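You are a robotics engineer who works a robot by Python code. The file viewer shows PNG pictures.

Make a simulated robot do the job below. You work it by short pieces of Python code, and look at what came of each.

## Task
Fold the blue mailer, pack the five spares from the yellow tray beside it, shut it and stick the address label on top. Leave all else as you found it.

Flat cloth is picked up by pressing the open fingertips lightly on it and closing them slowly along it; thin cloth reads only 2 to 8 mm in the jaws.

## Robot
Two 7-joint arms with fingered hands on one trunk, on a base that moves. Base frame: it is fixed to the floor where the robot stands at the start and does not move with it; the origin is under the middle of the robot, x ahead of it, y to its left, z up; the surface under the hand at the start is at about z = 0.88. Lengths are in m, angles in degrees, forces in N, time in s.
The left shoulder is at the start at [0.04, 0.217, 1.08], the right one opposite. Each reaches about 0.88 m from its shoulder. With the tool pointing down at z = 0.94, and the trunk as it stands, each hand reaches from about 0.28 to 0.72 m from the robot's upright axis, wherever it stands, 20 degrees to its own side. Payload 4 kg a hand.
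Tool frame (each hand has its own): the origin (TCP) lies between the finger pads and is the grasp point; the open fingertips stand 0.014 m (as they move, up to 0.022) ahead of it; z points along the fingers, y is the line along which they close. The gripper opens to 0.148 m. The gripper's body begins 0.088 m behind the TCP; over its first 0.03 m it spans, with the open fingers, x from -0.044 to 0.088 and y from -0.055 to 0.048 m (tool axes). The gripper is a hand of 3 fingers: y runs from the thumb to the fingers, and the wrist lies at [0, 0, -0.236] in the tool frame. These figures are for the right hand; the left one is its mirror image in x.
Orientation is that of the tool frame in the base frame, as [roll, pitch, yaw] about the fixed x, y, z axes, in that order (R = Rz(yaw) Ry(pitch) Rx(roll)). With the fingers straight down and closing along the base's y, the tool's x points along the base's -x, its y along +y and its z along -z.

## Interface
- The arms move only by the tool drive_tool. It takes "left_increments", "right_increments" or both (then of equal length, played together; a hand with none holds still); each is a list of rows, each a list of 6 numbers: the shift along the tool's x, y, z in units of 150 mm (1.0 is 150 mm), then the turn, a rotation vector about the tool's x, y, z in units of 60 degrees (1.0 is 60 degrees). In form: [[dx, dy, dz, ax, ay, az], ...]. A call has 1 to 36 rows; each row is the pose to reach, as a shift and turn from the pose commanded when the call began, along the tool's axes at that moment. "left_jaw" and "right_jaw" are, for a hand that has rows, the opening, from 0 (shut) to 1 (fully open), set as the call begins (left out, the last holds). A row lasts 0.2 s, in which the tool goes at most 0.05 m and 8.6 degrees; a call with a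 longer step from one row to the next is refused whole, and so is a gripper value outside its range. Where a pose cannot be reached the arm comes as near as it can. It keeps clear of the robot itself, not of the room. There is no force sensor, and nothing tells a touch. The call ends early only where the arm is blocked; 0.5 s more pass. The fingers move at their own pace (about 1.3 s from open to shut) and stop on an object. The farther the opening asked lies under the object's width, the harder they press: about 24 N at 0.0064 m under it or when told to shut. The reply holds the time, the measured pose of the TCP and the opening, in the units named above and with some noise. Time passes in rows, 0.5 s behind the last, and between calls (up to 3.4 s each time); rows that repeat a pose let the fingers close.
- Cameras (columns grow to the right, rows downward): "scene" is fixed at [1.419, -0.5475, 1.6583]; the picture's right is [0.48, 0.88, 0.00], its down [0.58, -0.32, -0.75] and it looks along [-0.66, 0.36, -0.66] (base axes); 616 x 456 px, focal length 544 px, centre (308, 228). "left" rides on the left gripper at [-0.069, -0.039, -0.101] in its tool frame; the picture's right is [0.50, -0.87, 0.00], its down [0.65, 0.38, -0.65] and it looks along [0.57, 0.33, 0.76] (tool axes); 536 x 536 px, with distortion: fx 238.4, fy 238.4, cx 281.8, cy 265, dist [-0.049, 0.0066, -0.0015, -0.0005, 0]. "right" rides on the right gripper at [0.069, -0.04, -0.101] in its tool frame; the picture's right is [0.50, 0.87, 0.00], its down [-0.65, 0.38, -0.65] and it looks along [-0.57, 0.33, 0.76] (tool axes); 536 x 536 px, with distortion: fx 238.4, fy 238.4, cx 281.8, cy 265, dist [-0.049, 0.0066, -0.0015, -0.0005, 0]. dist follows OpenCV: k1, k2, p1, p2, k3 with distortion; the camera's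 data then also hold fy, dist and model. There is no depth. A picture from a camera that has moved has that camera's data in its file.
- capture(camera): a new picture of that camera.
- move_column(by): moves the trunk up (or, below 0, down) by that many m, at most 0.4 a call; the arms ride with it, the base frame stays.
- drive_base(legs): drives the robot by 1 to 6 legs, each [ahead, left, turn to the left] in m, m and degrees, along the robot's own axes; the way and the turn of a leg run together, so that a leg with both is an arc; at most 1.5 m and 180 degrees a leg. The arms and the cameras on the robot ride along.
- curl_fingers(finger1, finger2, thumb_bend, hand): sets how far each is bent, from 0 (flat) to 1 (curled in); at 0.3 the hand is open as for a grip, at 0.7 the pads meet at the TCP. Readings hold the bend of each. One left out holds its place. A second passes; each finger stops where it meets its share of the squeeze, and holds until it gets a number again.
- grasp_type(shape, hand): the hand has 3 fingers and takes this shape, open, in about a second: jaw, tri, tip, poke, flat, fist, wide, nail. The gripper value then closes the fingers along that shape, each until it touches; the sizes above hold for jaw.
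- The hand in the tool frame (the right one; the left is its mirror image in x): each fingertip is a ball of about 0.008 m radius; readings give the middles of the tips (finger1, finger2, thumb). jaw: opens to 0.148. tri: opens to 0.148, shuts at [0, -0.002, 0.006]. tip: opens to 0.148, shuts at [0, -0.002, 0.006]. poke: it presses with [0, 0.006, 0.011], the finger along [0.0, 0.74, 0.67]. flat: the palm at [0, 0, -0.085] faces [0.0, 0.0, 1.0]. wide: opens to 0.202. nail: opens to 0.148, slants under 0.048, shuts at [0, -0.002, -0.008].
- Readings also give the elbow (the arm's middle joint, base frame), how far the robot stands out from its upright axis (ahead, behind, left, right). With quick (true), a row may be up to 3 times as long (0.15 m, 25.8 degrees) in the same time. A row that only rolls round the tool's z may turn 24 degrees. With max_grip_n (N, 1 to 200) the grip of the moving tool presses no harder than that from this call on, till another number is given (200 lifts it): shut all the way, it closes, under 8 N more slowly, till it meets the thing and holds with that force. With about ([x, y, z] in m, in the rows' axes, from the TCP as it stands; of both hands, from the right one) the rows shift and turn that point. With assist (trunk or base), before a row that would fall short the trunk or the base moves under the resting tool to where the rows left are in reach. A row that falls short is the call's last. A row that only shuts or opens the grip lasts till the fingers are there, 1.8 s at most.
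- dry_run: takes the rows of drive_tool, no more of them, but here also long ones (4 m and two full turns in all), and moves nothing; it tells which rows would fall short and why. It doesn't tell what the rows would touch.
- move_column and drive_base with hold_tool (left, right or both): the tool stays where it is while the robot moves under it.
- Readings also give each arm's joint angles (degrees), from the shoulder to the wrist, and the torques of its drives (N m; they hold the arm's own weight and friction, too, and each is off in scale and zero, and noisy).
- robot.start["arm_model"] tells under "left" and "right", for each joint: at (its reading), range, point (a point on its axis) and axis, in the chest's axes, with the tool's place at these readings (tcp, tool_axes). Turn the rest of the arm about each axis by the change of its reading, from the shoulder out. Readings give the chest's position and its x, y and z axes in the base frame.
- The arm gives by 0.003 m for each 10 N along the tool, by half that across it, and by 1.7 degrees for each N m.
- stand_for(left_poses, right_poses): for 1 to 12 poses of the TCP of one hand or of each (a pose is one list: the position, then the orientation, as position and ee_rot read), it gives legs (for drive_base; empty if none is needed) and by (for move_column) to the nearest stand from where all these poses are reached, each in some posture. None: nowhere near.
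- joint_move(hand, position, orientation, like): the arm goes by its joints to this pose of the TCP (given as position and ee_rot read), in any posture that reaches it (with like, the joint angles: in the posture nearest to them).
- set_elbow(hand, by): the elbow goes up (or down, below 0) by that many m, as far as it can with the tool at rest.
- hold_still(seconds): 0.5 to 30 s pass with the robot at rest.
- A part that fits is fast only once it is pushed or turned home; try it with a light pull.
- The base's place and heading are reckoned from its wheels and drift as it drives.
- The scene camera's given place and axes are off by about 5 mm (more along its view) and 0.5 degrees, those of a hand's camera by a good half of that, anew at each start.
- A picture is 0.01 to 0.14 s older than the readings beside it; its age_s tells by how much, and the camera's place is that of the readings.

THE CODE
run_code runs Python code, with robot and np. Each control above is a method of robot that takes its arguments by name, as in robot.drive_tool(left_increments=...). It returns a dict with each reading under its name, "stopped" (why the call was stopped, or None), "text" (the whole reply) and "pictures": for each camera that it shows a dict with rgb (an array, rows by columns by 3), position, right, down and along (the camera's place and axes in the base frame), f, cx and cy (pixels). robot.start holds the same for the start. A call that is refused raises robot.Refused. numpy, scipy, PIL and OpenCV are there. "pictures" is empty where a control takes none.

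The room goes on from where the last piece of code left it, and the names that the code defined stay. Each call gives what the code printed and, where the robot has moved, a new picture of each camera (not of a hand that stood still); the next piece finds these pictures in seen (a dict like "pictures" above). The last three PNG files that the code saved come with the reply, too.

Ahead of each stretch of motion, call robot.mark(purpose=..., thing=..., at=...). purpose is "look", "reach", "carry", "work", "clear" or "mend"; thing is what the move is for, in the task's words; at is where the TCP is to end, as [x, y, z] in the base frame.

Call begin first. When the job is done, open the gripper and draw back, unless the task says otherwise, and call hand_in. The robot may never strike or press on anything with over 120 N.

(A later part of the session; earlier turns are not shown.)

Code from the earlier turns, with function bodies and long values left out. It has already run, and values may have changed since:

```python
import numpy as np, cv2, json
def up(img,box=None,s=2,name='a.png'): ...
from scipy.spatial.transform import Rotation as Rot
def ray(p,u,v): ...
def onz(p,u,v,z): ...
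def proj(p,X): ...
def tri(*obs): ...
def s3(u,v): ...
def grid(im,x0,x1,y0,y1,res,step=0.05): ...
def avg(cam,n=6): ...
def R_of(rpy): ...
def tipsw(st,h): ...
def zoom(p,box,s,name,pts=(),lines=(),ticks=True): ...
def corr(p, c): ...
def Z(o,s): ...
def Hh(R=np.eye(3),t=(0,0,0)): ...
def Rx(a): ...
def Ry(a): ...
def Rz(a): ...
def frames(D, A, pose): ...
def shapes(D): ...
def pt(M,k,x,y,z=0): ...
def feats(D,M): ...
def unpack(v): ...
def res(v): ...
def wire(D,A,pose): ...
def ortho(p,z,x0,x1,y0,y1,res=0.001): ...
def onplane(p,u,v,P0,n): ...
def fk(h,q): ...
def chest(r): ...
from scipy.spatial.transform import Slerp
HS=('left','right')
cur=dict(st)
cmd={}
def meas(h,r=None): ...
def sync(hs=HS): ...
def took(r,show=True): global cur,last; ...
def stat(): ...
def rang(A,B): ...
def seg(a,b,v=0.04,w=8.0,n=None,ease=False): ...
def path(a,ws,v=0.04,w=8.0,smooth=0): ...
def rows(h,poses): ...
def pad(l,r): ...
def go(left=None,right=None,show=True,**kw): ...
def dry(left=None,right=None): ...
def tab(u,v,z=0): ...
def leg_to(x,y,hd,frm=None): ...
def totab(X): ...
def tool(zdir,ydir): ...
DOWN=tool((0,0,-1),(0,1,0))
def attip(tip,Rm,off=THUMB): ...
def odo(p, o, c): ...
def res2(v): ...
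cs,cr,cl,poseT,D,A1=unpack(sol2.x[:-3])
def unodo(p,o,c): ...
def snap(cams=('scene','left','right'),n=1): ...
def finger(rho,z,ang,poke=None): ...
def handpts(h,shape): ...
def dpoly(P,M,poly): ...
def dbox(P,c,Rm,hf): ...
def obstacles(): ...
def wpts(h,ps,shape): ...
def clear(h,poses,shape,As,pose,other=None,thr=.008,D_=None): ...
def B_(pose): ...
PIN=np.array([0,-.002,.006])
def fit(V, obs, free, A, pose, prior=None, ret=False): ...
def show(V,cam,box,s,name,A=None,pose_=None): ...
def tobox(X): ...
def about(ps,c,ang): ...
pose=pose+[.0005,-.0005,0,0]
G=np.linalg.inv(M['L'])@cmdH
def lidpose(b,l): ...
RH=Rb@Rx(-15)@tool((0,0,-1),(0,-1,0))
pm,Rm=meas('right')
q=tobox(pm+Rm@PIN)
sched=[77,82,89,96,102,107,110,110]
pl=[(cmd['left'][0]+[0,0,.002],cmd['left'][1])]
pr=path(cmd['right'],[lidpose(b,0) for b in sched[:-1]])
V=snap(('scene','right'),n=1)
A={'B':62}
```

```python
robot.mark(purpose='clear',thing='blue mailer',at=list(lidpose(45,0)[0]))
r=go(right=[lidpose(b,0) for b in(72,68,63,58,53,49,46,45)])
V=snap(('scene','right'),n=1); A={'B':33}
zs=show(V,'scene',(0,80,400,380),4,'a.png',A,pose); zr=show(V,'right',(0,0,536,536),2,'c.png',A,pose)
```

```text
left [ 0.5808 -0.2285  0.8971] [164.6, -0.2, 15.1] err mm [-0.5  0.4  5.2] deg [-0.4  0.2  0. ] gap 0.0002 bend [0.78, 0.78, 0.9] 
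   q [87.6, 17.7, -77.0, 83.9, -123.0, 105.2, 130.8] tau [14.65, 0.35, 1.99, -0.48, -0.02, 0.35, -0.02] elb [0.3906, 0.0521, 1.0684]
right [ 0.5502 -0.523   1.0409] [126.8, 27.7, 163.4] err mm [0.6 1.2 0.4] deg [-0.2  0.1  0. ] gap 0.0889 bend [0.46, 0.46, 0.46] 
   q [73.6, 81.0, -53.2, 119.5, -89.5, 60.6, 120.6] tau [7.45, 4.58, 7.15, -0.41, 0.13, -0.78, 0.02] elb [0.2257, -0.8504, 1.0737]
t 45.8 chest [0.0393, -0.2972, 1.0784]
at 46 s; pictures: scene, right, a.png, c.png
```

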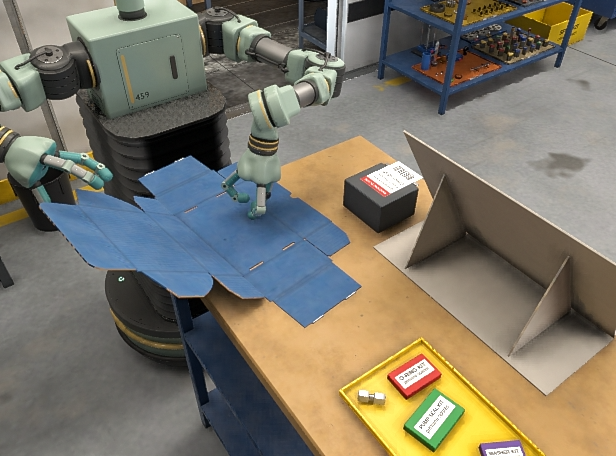

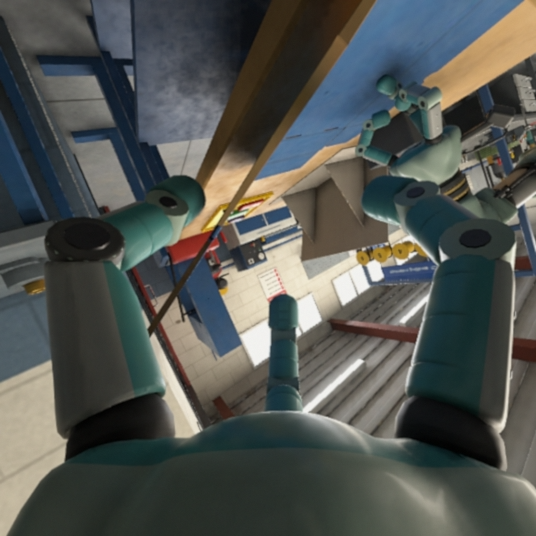

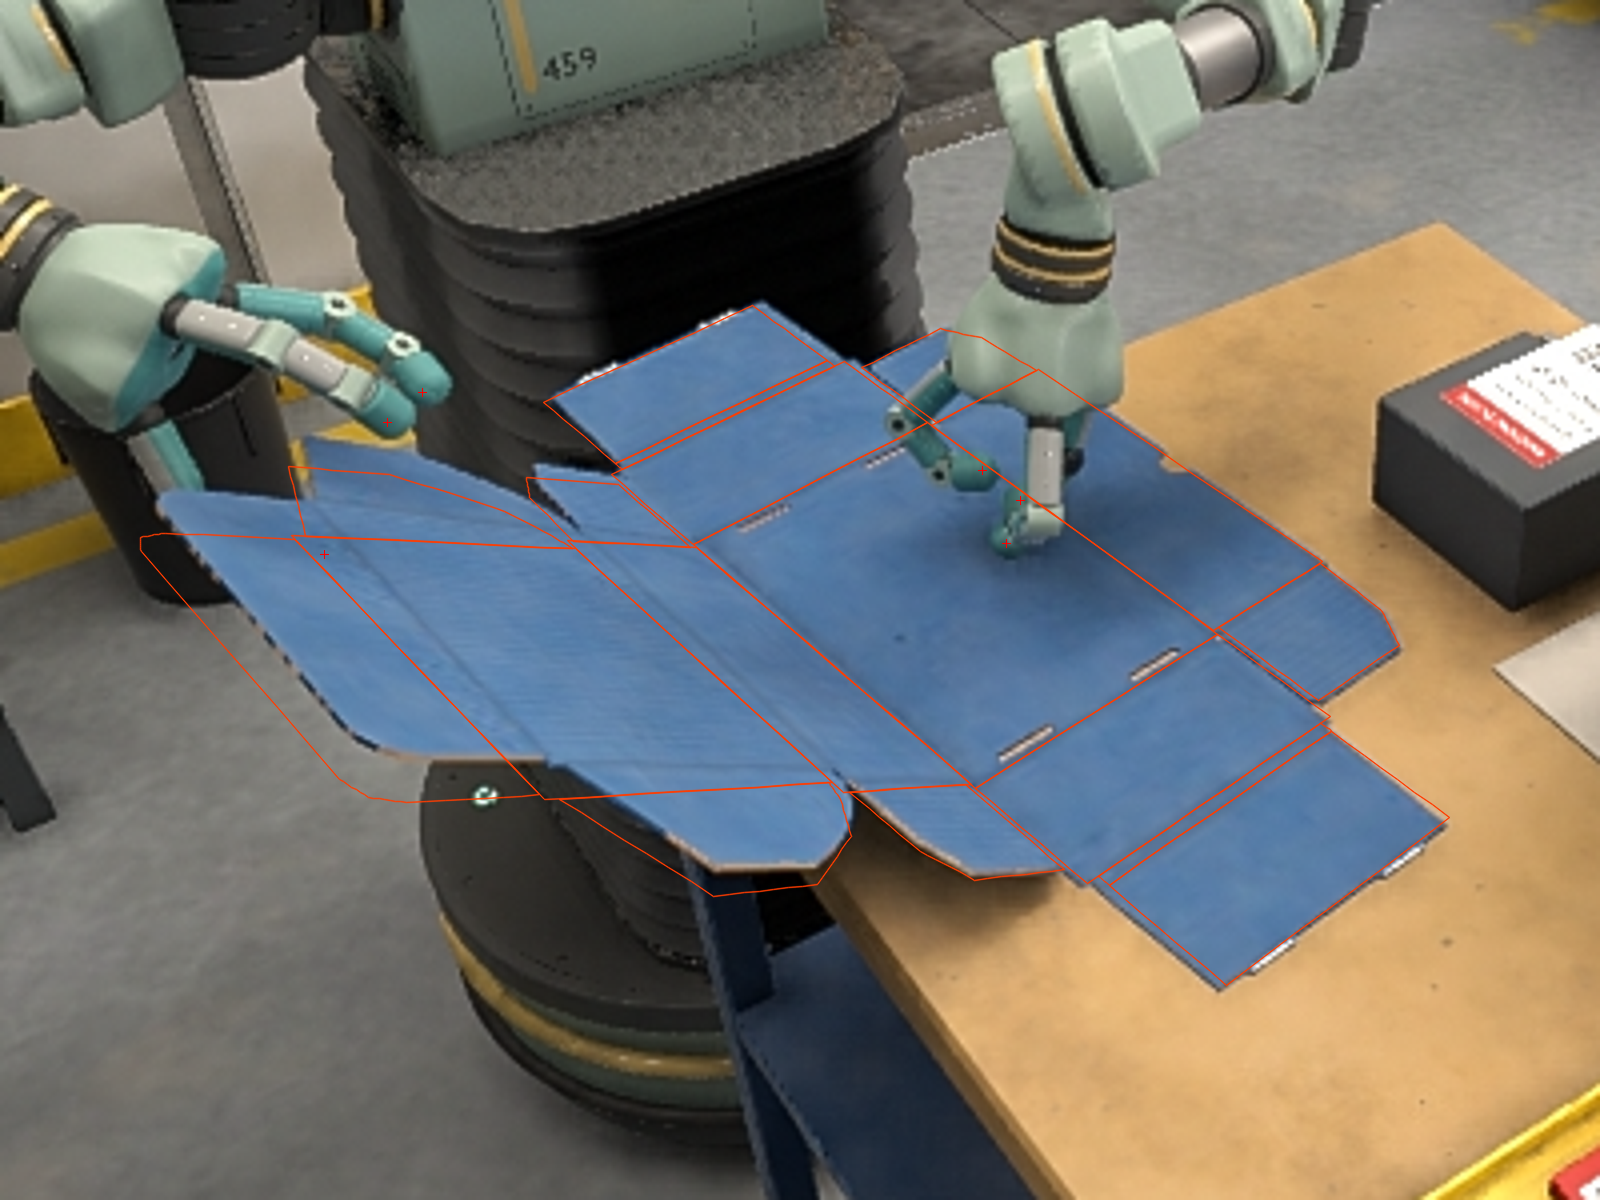

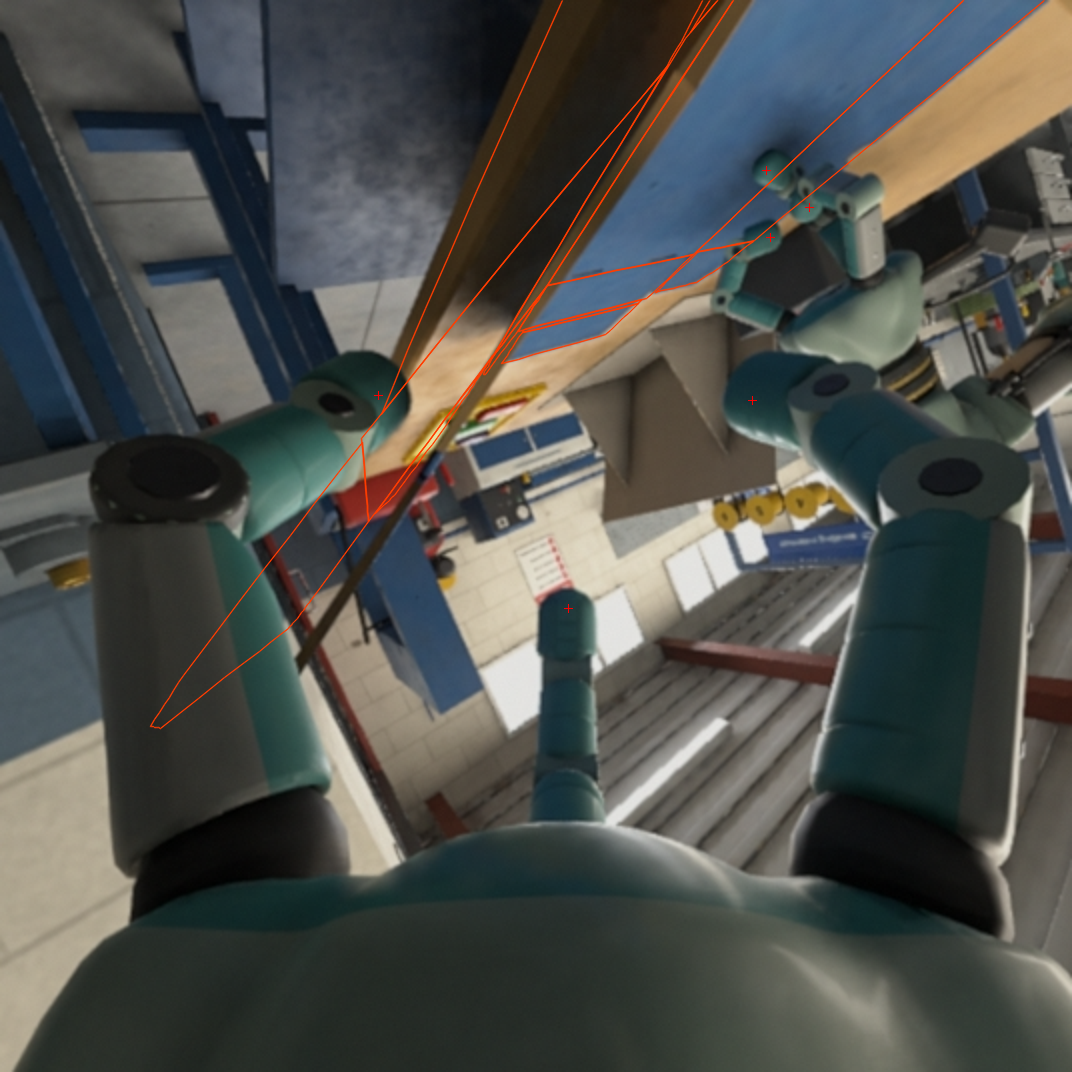

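```python
A,pose=fit(V,{'scene':{'iN3':zs(553,398),'iN2':zs(762,301),'iF2':zs(1220,991),'iF3':zs(1447,826),'slNR':zs(764,517),'slFR':zs(1027,745),'slFL':zs(1155,665),'FF2':zs(1400,650),'BF2':zs(972,872),'dF4':zs(717,865),'dF3':zs(818,863),'dN4':zs(305,437),'BN2':zs(534,465),'L3':zs(550,764),'L2':zs(310,500),'T5':zs(404,756)}},['x','y','yaw','B','L','T'],{'B':37},pose)
bx,Rb=B_(pose); sync(['right'])
zs=show(V,'scene',(0,80,400,380),3,'a.png',A,pose)
print(totab(bx(-.12,.15)),totab(bx(-.132,.15)))
RRH=Rb@DOWN
p0,R0c=cmd['right']; sl=Slerp([0,1],Rot.from_matrix([R0c,RRH]))
pr=path(cmd['right'],[(p0-R0c[:,2]*.06+R0c[:,1]*.01,R0c),(bx(-.13,-.21,.25),sl(.3).as_matrix()),(bx(-.03,-.07,.12),sl(.9).as_matrix()),(bx(0,-.045,.035),RRH),(bx(0,-.045,.011),RRH,.012)],smooth=2)
clear('right',pr,.6,A,pose,('left',cmd['left'],'poke')); print(len(pr));dry(right=pr)
```

```text
fit {'x': (0.5932, 0.0008), 'y': (-0.2667, 0.0007), 'yaw': (14.1, 0.1), 'B': (37.2, 1.2), 'L': (-0.7, 1.8), 'T': (-8.9, 1.9)} rms 2.7 table [0.1391 0.1486 0.8826]
[0.0012 0.2824 0.8826] [-0.0107  0.2809  0.8826]
   right ('thumb', 'L') min 6.7 mm at 0 rows 0 - 0
   right ('thumb', 'T') min 4.1 mm at 0 rows 0 - 0
   right ('thumb', 'B') min -9.5 mm at 15 rows 13 - 15
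   right ('fingers', 'other-fingers') min 12.6 mm at 15 rows 13 - 15
   right ('body', 'other-body') min 17.4 mm at 15 rows 14 - 15
   right ('thumb', 'table') min -1.9 mm at 15 rows 15 - 15
   right ('fingers', 'base') min -4.5 mm at 15 rows 15 - 15
   right ('fingers', 'table') min -1.9 mm at 15 rows 15 - 15
16
dry: every row is in reach
right fingertips at the last pose, as now bent (base frame): [[0.555, -0.296, 0.887], [0.642, -0.275, 0.886], [0.618, -0.362, 0.887]]
at 46 s; pictures: scene, a.png
```

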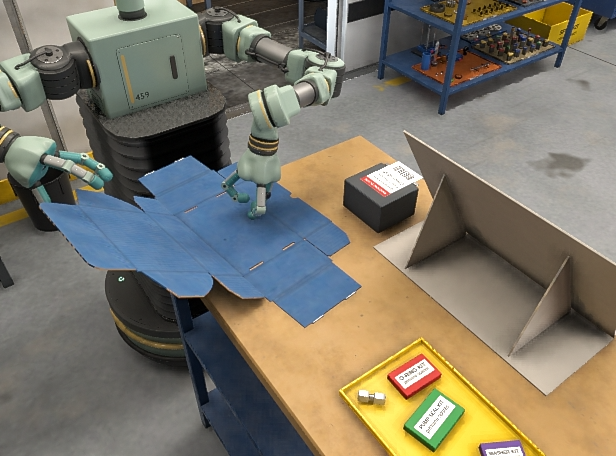

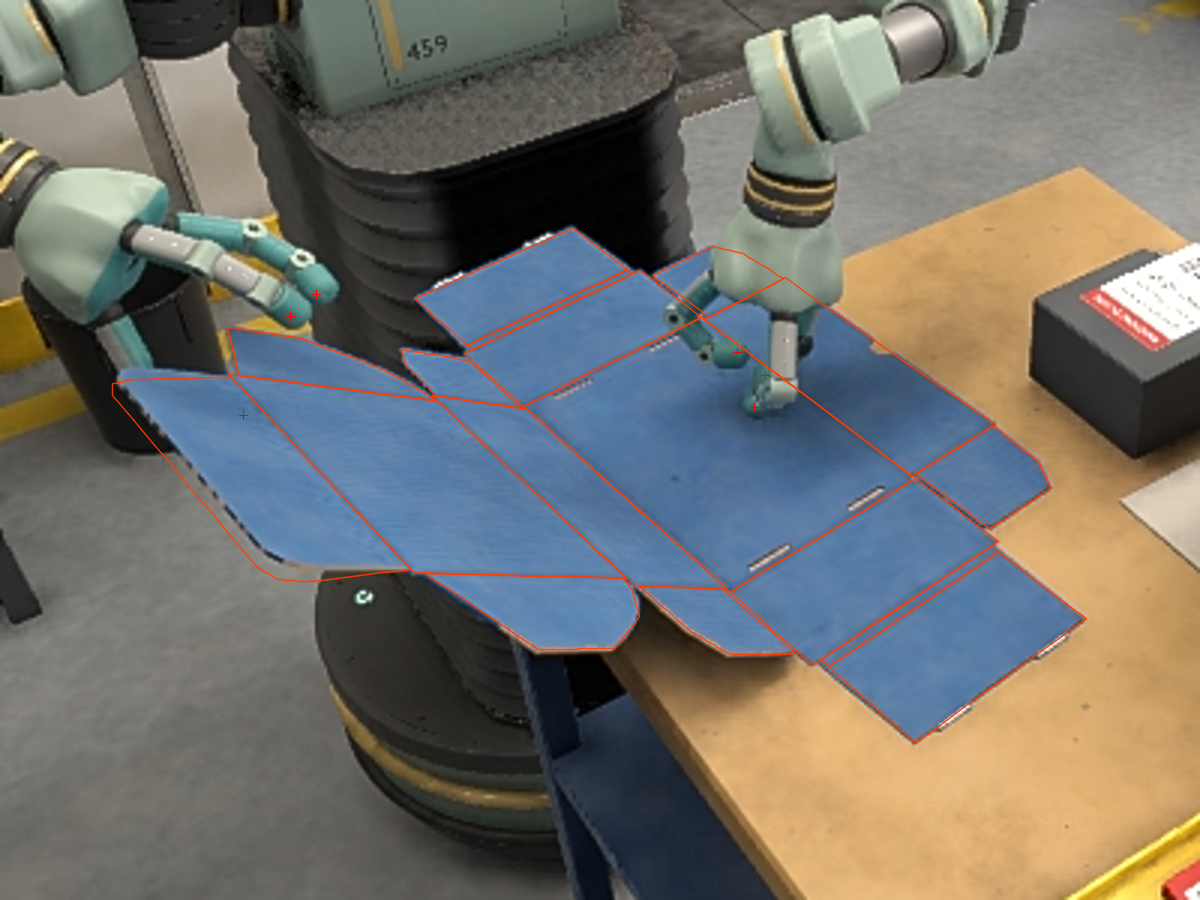

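```python
A={'B':37.2,'L':-.5}; TH=.003; THUMB=np.array([0,.0015,.006])
def tip_on(k,A,x,y,side=-1,r=.0095):
    return pt(frames(D,{**A},pose),k,x,y,-(TH+r) if side<0 else r)
pr1=path(cmd['right'],[(p0-R0c[:,2]*.06+R0c[:,1]*.01,R0c),(bx(-.13,-.21,.25),sl(.3).as_matrix())],smooth=1)
pr2=path(pr1[-1],[(bx(-.03,-.07,.12),sl(.9).as_matrix()),(bx(0,-.052,.035),RRH),(bx(0,-.052,.0115),RRH,.012)],smooth=2)
RL=Rb@Rx(-25)@tool((0,0,-1),(0,-1,0))
cmd['left']=(cmd['left'][0]+[0,0,.001],cmd['left'][1])
pl=path(cmd['left'],[attip(bx(-.005,.045,.035),RH),attip(bx(-.13,.175,.035),RL),attip(bx(-.14,.182,.005),RL)+(.02,),attip(bx(-.14,.18,-.0145),RL)+(.01,),attip(bx(-.14,.149,-.0145),RL)+(.011,)],smooth=1)
clear('left',pl,'poke',A,pose,('right',pr2,0.05)); clear('right',pr2,0.05,A,pose)
robot.mark(purpose='reach',thing='blue mailer',at=list(pr2[-1][0]))
r=go(right=pr1,show=False)
r=go(pl,pr2,right_jaw=0.05)
V=snap(('left','right')); print(tobox(tipsw(cur,'left')[2]))
zl=show(V,'left',(0,0,536,536),2,'b.png',A,pose)
```

```text
left ('thumb', 'FN') min -0.1 mm at 12 rows 10 - 12
   left ('fingers', 'F') min 4.8 mm at 11 rows 10 - 12
   left ('fingers', 'table') min 7.4 mm at 10 rows 10 - 12
   left ('fingers', 'FN') min 4.8 mm at 12 rows 11 - 12
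   right ('thumb', 'base') min -4.0 mm at 10 rows 10 - 10
   right ('thumb', 'B') min 7.6 mm at 10 rows 10 - 10
   right ('thumb', 'table') min -1.4 mm at 10 rows 10 - 10
   right ('fingers', 'base') min -4.0 mm at 10 rows 10 - 10
   right ('fingers', 'table') min -1.4 mm at 10 rows 10 - 10
left [ 0.4192 -0.15    0.867 ] [154.9, 0.0, 14.1] err mm [-0.4  0.5 -2.4] deg [-0.1 -0.   0. ] gap 0.0002 bend [0.78, 0.78, 0.9] 
   q [71.6, 44.7, -65.4, 128.3, -122.5, 98.2, 147.4] tau [14.83, 3.71, 6.28, -0.65, -0.06, -0.25, -0.05] elb [0.2882, 0.1934, 1.0012]
right [ 0.6079 -0.315   0.898 ] [-179.8, 0.2, -166.2] err mm [2.  2.2 3.9] deg [ 0.2 -0.2  0.3] gap 0.0066 bend [0.68, 0.68, 0.68] 
   q [95.4, 19.4, -88.6, 78.0, -124.4, 115.4, 103.7] tau [11.03, 0.01, 2.94, -0.09, -0.03, -0.66, -0.05] elb [0.4614, -0.5554, 1.1126]
t 51.5 chest [0.038, -0.2952, 1.0782]
[-0.1399  0.153  -0.0211]
at 52 s; pictures: scene, right, left, b.png
```

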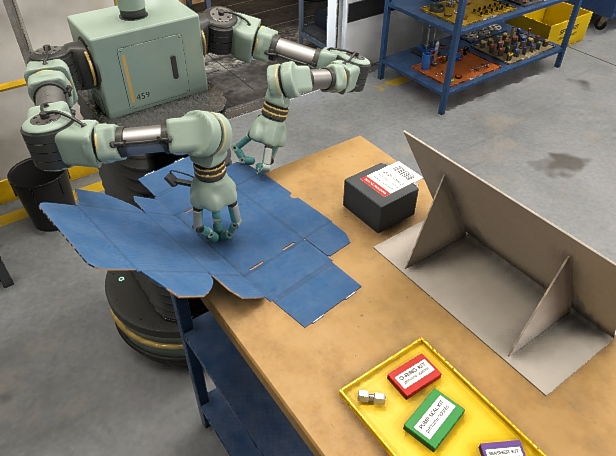

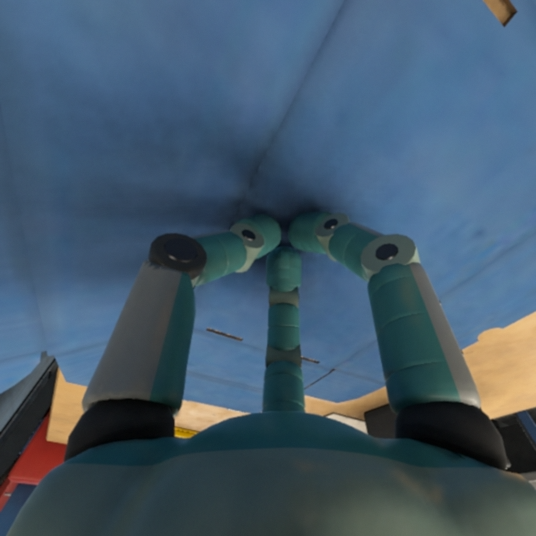

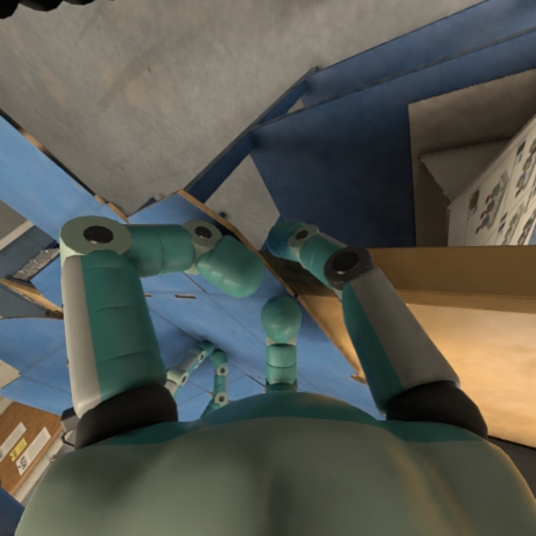

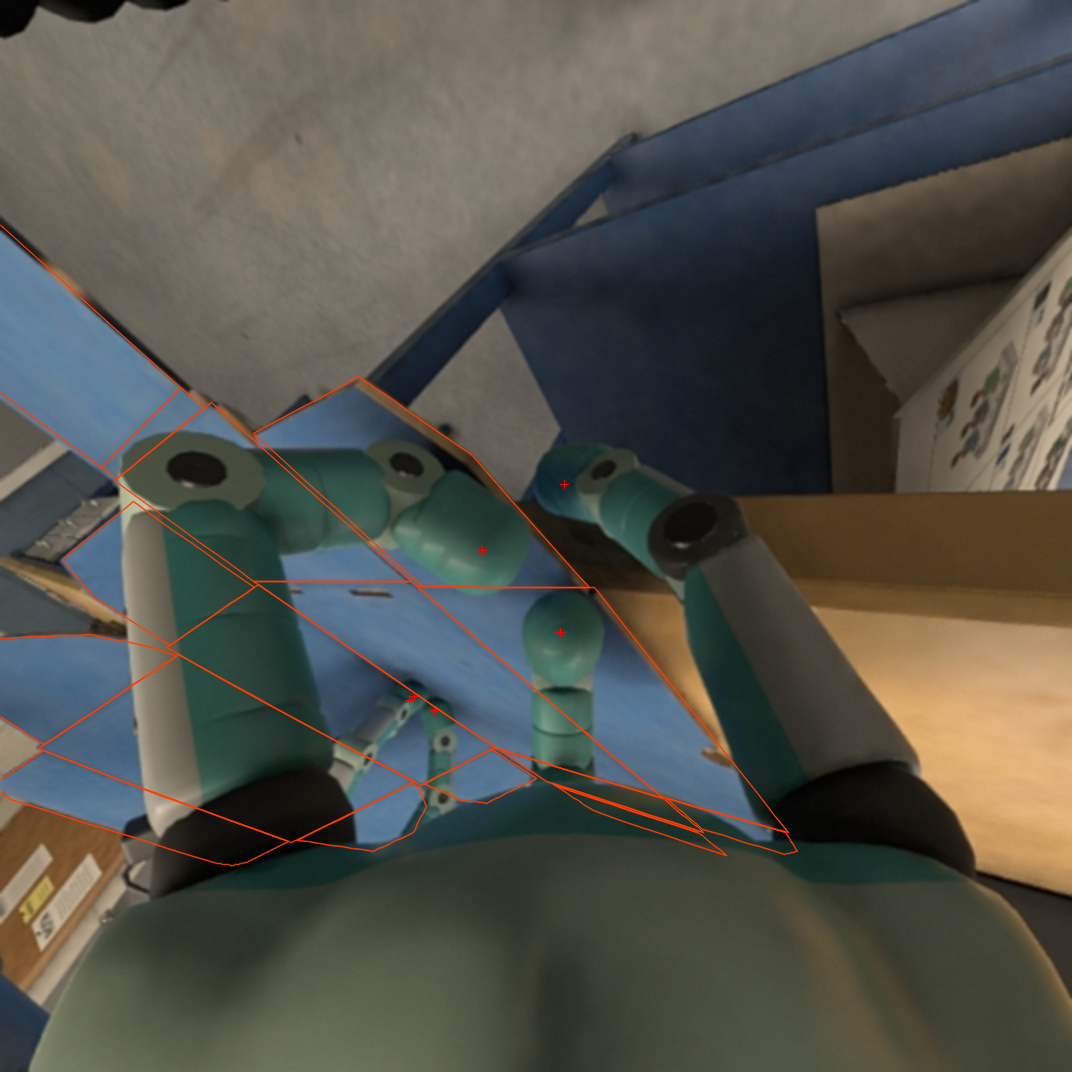

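```python
sync(['left'])
def Fp(th,X,r=.068,Rm=None): return attip(tip_on('F',{'F':th},X,r),RL if Rm is None else Rm)
ths=[0,7,15,23,32,42,54,68,83,98,112,124,132,135]
Xs=np.interp(ths,[0,20,50,135],[-.139,-.139,-.095,-.095])
pl=[Fp(t,X) for t,X in zip(ths,Xs)]
clear('left',pl,'poke',[{**A,'F':t} for t in ths],pose,('right',cmd['right'],0.05))
back=[Fp(t,-.095) for t in(130,118,102,86,70,56,46,42)]
dry(pl+back)
robot.mark(purpose='work',thing='blue mailer',at=list(pl[-1][0]))
r=go(pl)
V=snap(('scene','right')); zs=show(V,'scene',(100,80,400,340),4,'a.png',{**A,'F':135},pose)
r=go(back)
V=snap(); zs=show(V,'scene',(100,80,400,340),4,'b.png',{**A,'F':70},pose); zr=show(V,'right',(136,136,536,536),3,'c.png',{**A,'F':70},pose)
```

```text
left ('thumb', 'FN') min -2.2 mm at 0 rows 0 - 5
   left ('thumb', 'table') min 7.9 mm at 0 rows 0 - 0
   left ('fingers', 'F') min 1.7 mm at 5 rows 0 - 8
   left ('fingers', 'FN') min 3.4 mm at 5 rows 0 - 7
   left ('thumb', 'F') min -0.3 mm at 13 rows 3 - 13
dry: every row is in reach
left fingertips at the last pose, as now bent (base frame): [[0.448, -0.149, 0.953], [0.48, -0.142, 0.954], [0.466, -0.152, 0.915]]
left [ 0.4886 -0.2425  0.9419] [154.5, -0.2, 14.2] err mm [-1.1  2.   1.1] deg [-0.5  0.2  0. ] gap 0.0002 bend [0.78, 0.78, 0.91] 
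   q [83.6, 25.8, -66.4, 109.5, -121.3, 103.9, 147.4] tau [19.14, -4.09, 8.68, -0.14, -0.19, -2.46, 0.0] elb [0.369, 0.0981, 1.0505]
right [ 0.6106 -0.3193  0.9117] [-179.7, 1.0, -166.6] err mm [ 4.7 -2.1 17.6] deg [ 0.3 -1.   0.7] gap 0.0069 bend [0.7, 0.71, 0.68] 
   q [96.7, 19.6, -88.4, 77.4, -124.3, 116.1, 102.8] tau [0.56, -6.43, -2.88, 2.39, 1.48, -1.4, -0.02] elb [0.461, -0.5575, 1.1235]
t 55.0 chest [0.0363, -0.295, 1.0784]
left [ 0.4661 -0.1494  0.9201] [154.9, -0.1, 14.1] err mm [ 0.4 -0.   0. ] deg [-0.1  0.1  0.1] gap 0.0002 bend [0.78, 0.78, 0.91] 
   q [79.5, 40.8, -64.3, 117.2, -117.6, 103.1, 140.1] tau [18.07, 3.21, 7.86, -0.43, -0.06, -0.38, 0.04] elb [0.3103, 0.179, 1.0354]
right [ 0.6089 -0.3122  0.9025] [179.2, 0.8, -166.1] err mm [3.  5.  8.4] deg [-0.8 -0.8  0.2] gap 0.0069 bend [0.66, 0.66, 0.68] 
   q [95.6, 19.7, -87.8, 78.2, -124.1, 115.0, 103.6] tau [6.76, 1.8, -1.07, 0.36, 0.02, 1.04, 0.04] elb [0.4624, -0.5587, 1.114]
t 57.2 chest [0.0381, -0.2944, 1.0783]
at 57 s; pictures: scene, right, left, a.png, b.png, c.png
```

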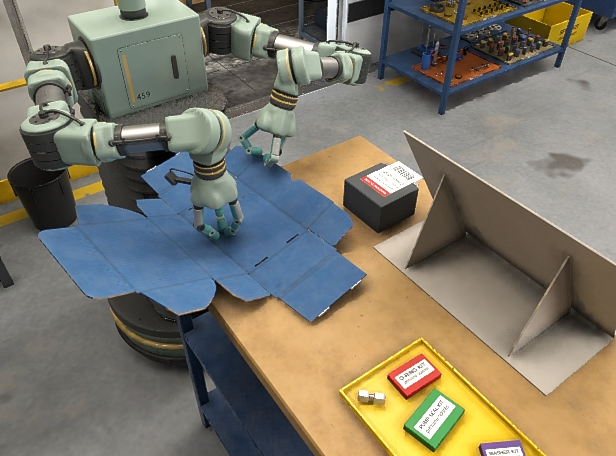

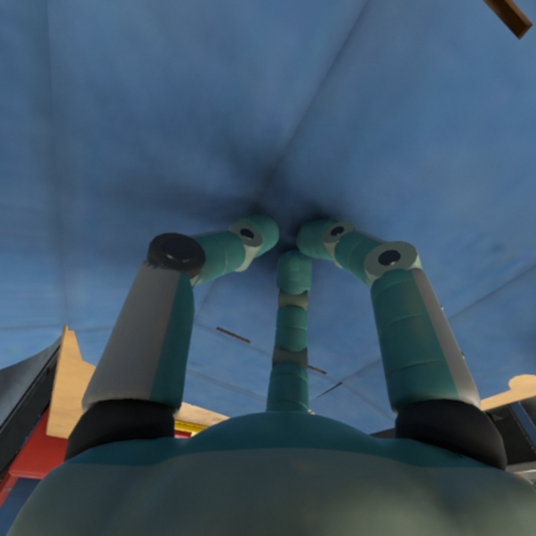

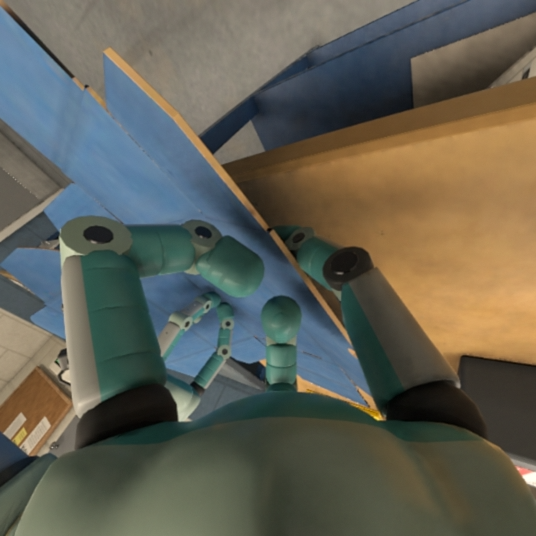

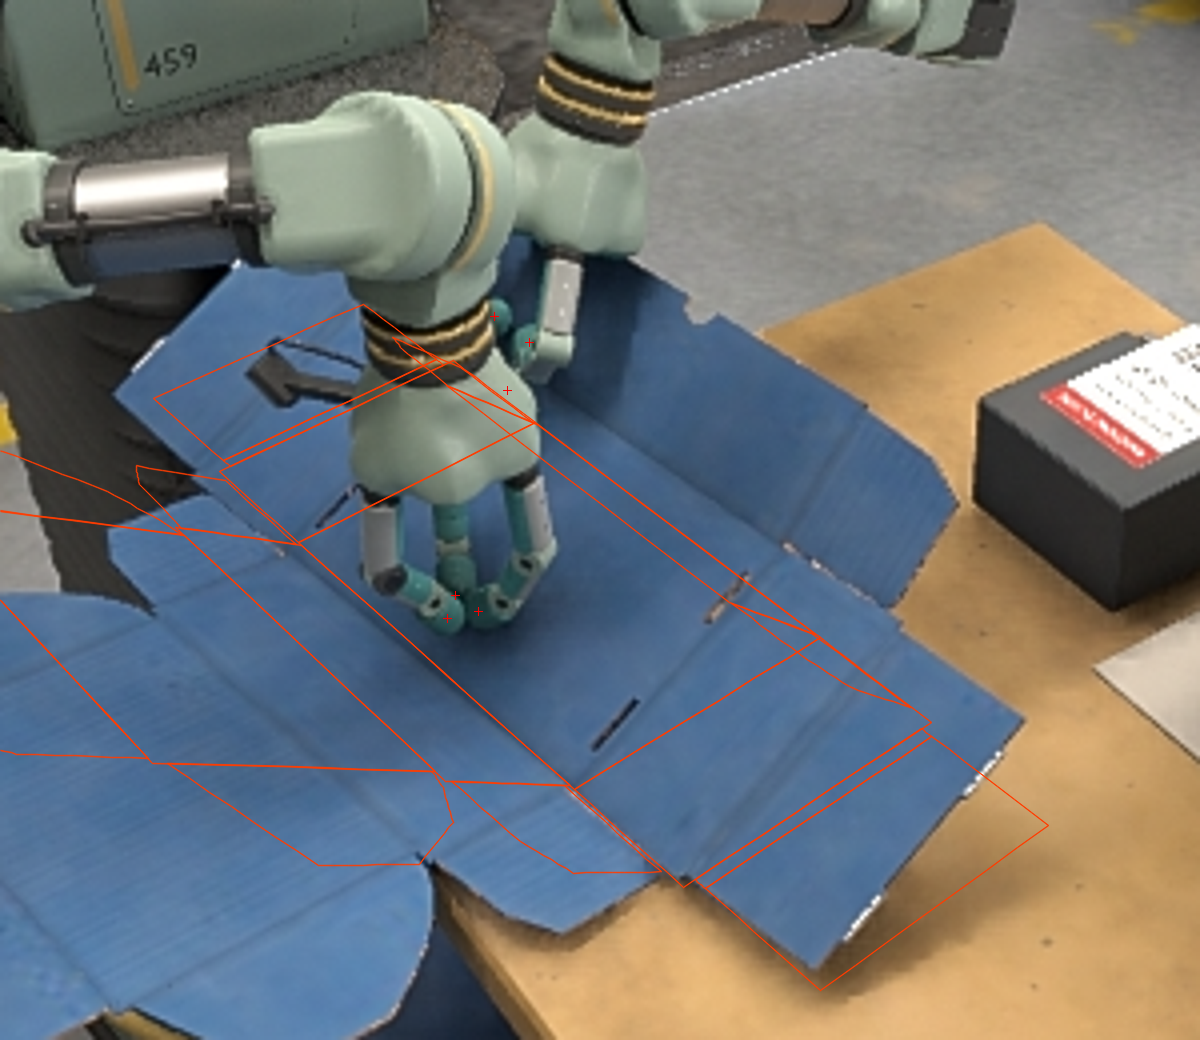

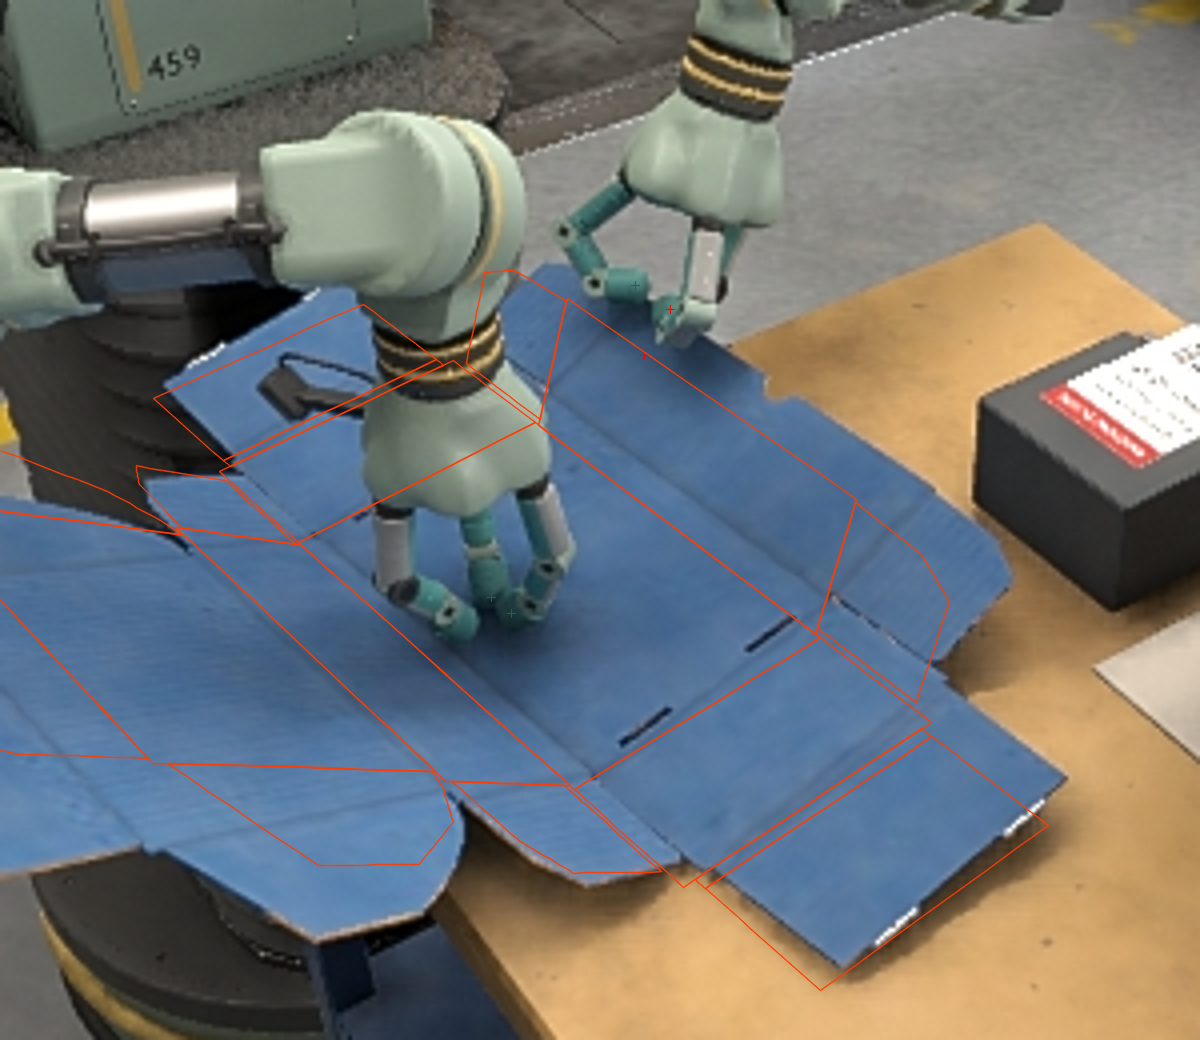

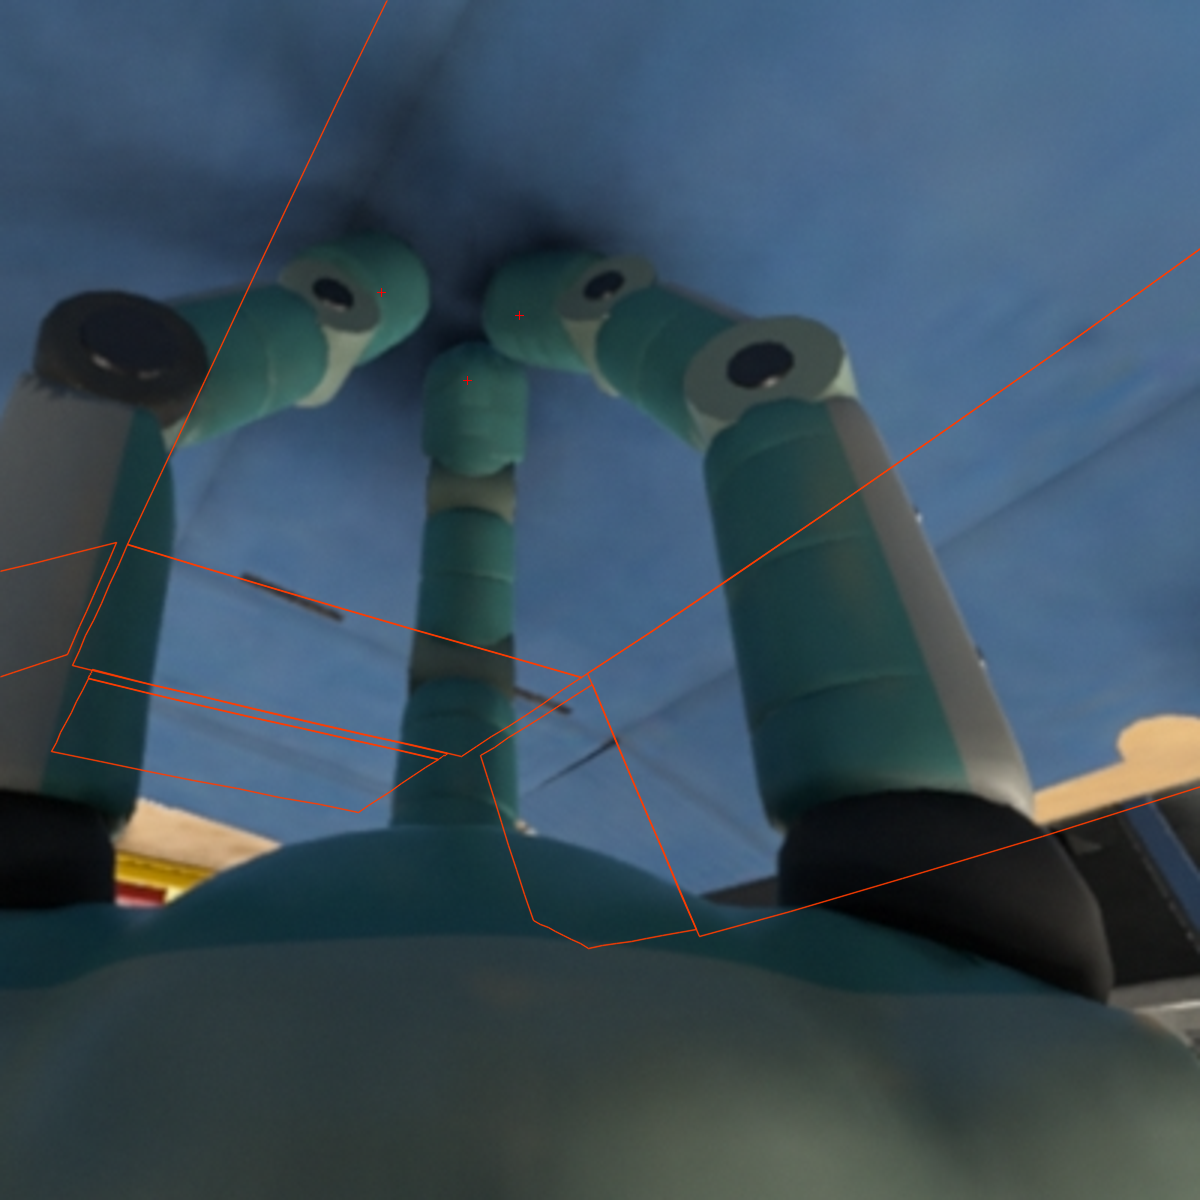

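```python
zs=show(V,'scene',(30,130,400,340),4,'a.png')
zl=show(V,'left',(0,0,536,440),3,'b.png')
```

```text
at 57 s; pictures: a.png, b.png
```

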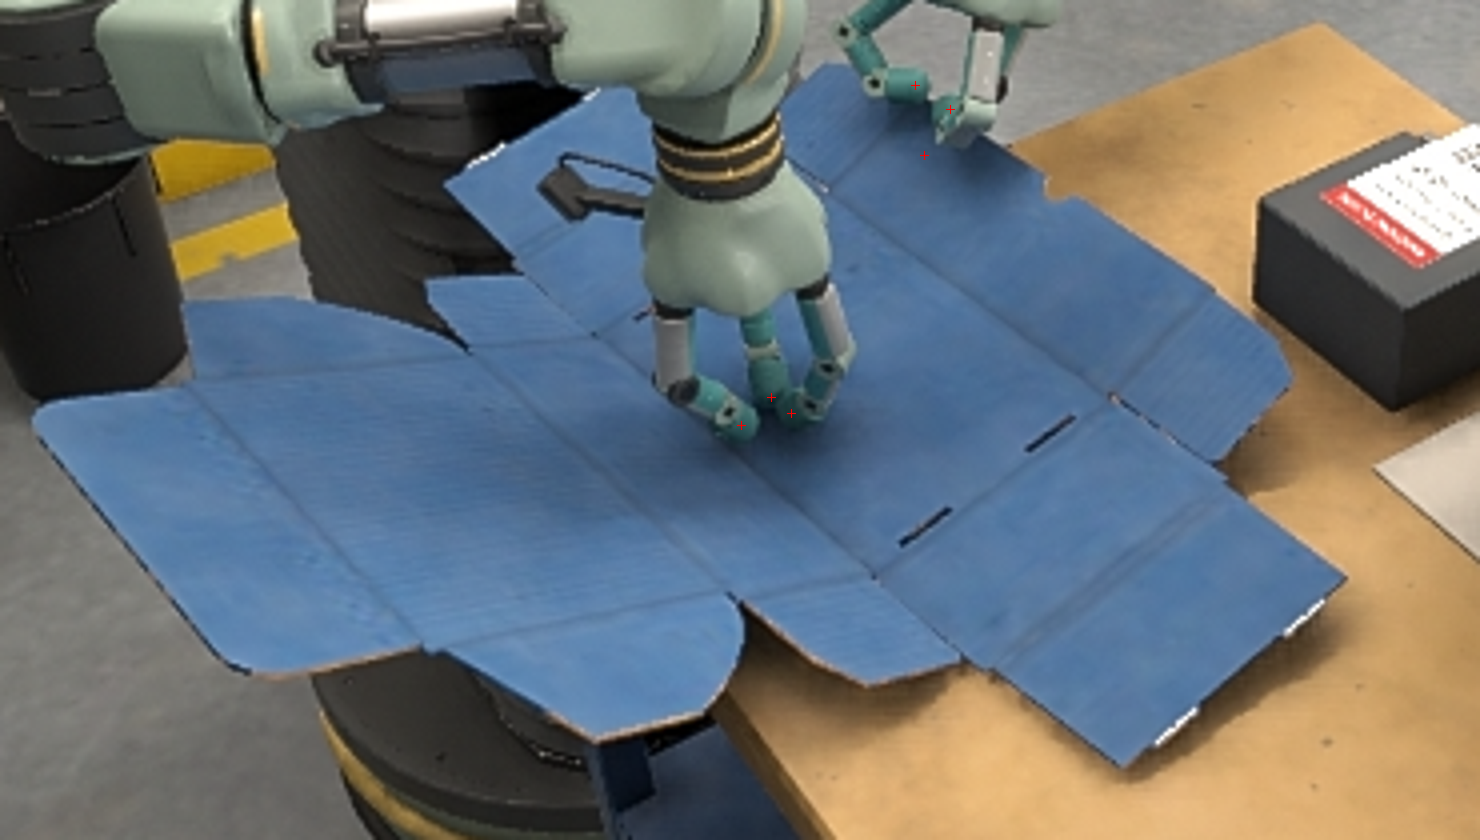

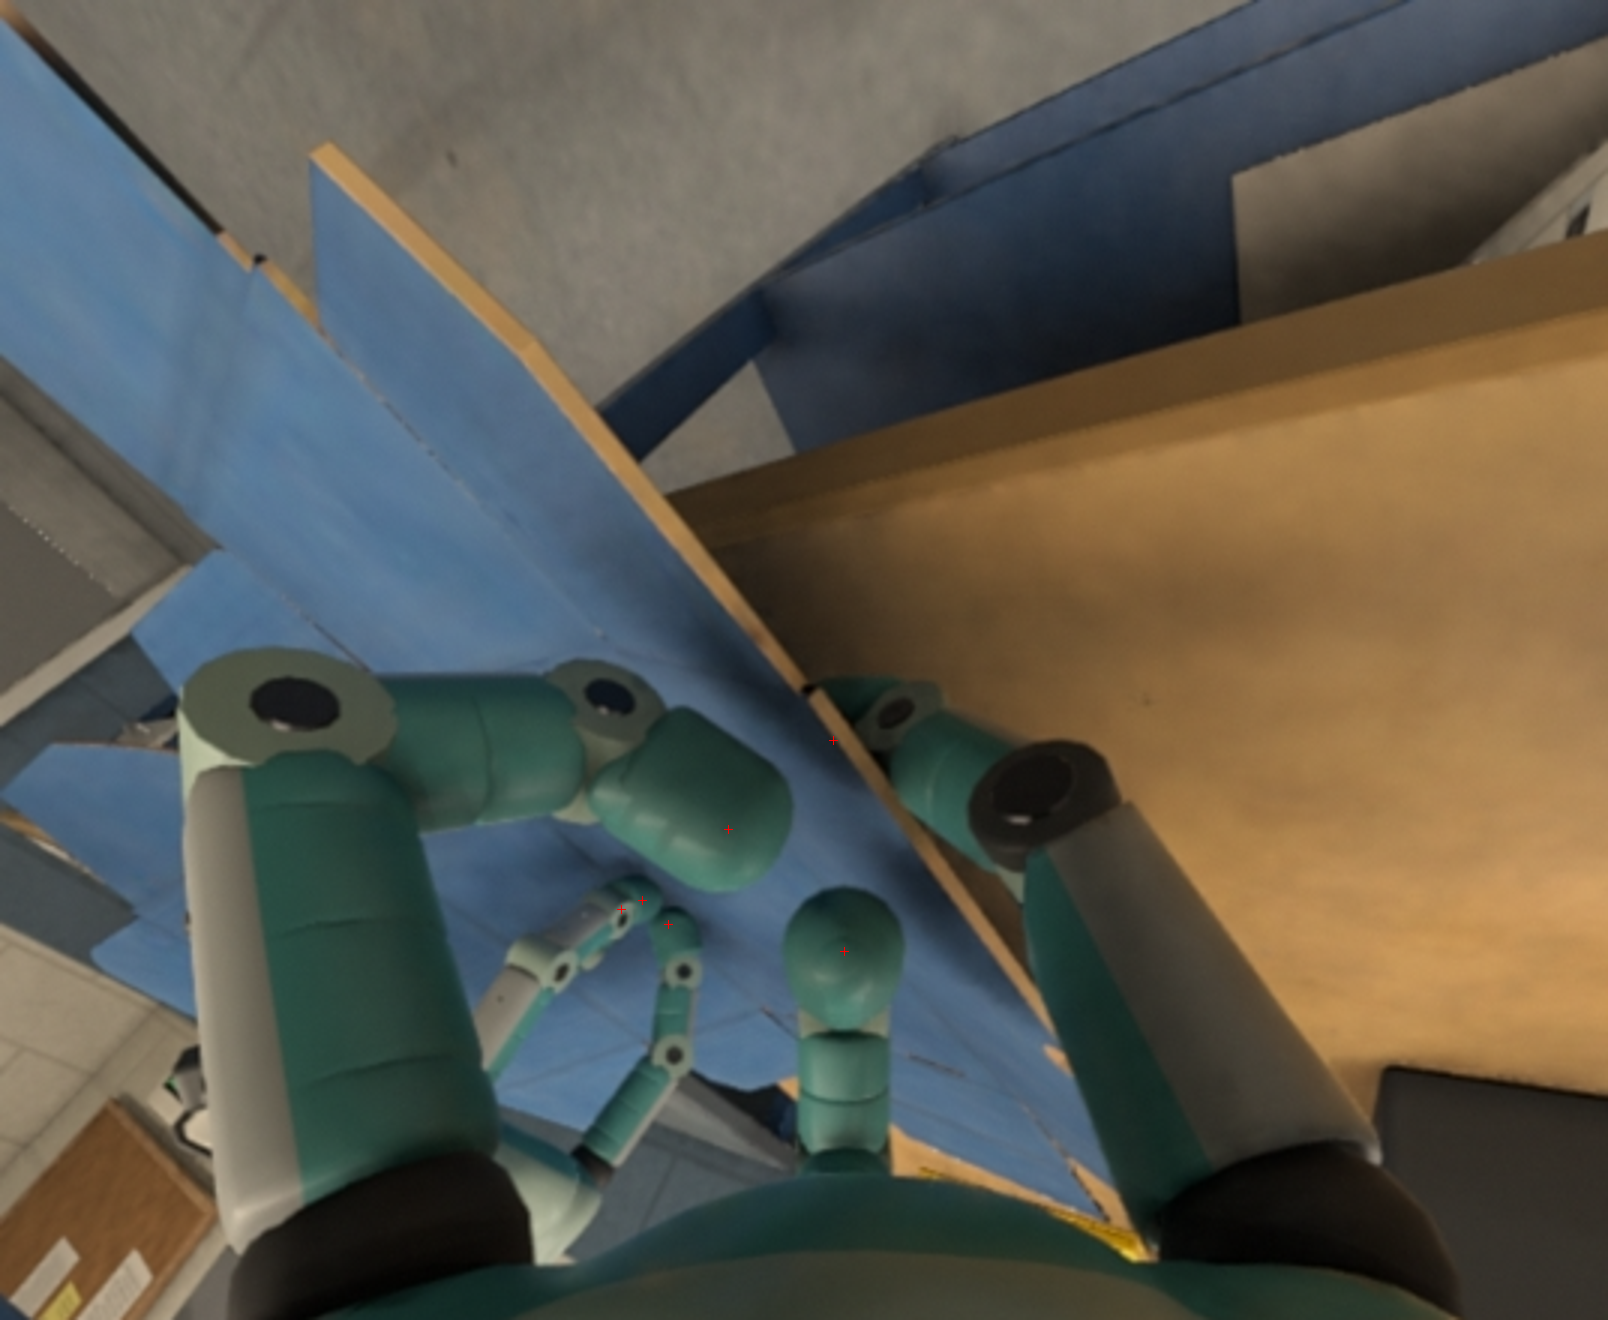

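```python
A,poset=fit(V,{'scene':{'iN3':zs(445,183),'iF2':zs(1124,766),'iF3':zs(1348,577),'slFR':zs(926,527),'slFL':zs(1051,433),'FF2':zs(1293,380),'F2':zs(1216,291),'BF2':zs(867,683),'dF4':zs(595,737),'dN4':zs(183,302),'BN2':zs(425,280),'L3':zs(423,650),'L2':zs(190,387),'oF3':zs(1228,480)},
 'left':{'FN2':zl(310,157),'FN3':zl(518,356),'F3':zl(808,697),'oN2':zl(254,268),'slFL':zl(935,1065)}},['x','y','z','yaw','rx','B','L','F','FN'],{'B':37,'F':15,'rx':10},pose)
zs=show(V,'scene',(30,130,400,340),4,'a.png',A,poset)
M=frames(D,A,poset); print('B hinge',pt(M,'base',-.12,-.08),pt(M,'base',.12,-.08)); 
for h in HS: print(h,[(np.linalg.inv(M[k])@np.r_[t,1])[:3] for t in tipsw(cur,h) for k in (['base'] if h=='right' else ['F'])])
```

```text
fit {'x': (0.5933, 0.0005), 'y': (-0.2579, 0.0006), 'z': (0.8955, 0.001), 'yaw': (14.6, 0.1), 'rx': (8.2, 0.8), 'B': (35.0, 2.2), 'L': (-2.1, 2.4), 'F': (13.6, 1.5), 'FN': (1.7, 1.0)} rms 0.93 table [0.1403 0.1573 0.8955]
B hinge [ 0.4971 -0.3648  0.8842] [ 0.7294 -0.3044  0.8842]
left [array([-0.1127,  0.0755,  0.0194]), array([-0.0804,  0.0747,  0.0194]), array([-0.0959,  0.0534, -0.01  ])]
right [array([-0.0068, -0.0438,  0.0064]), array([ 0.011 , -0.0439,  0.0068]), array([ 0.0011, -0.0677,  0.0099])]
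at 57 s; pictures: a.png
```

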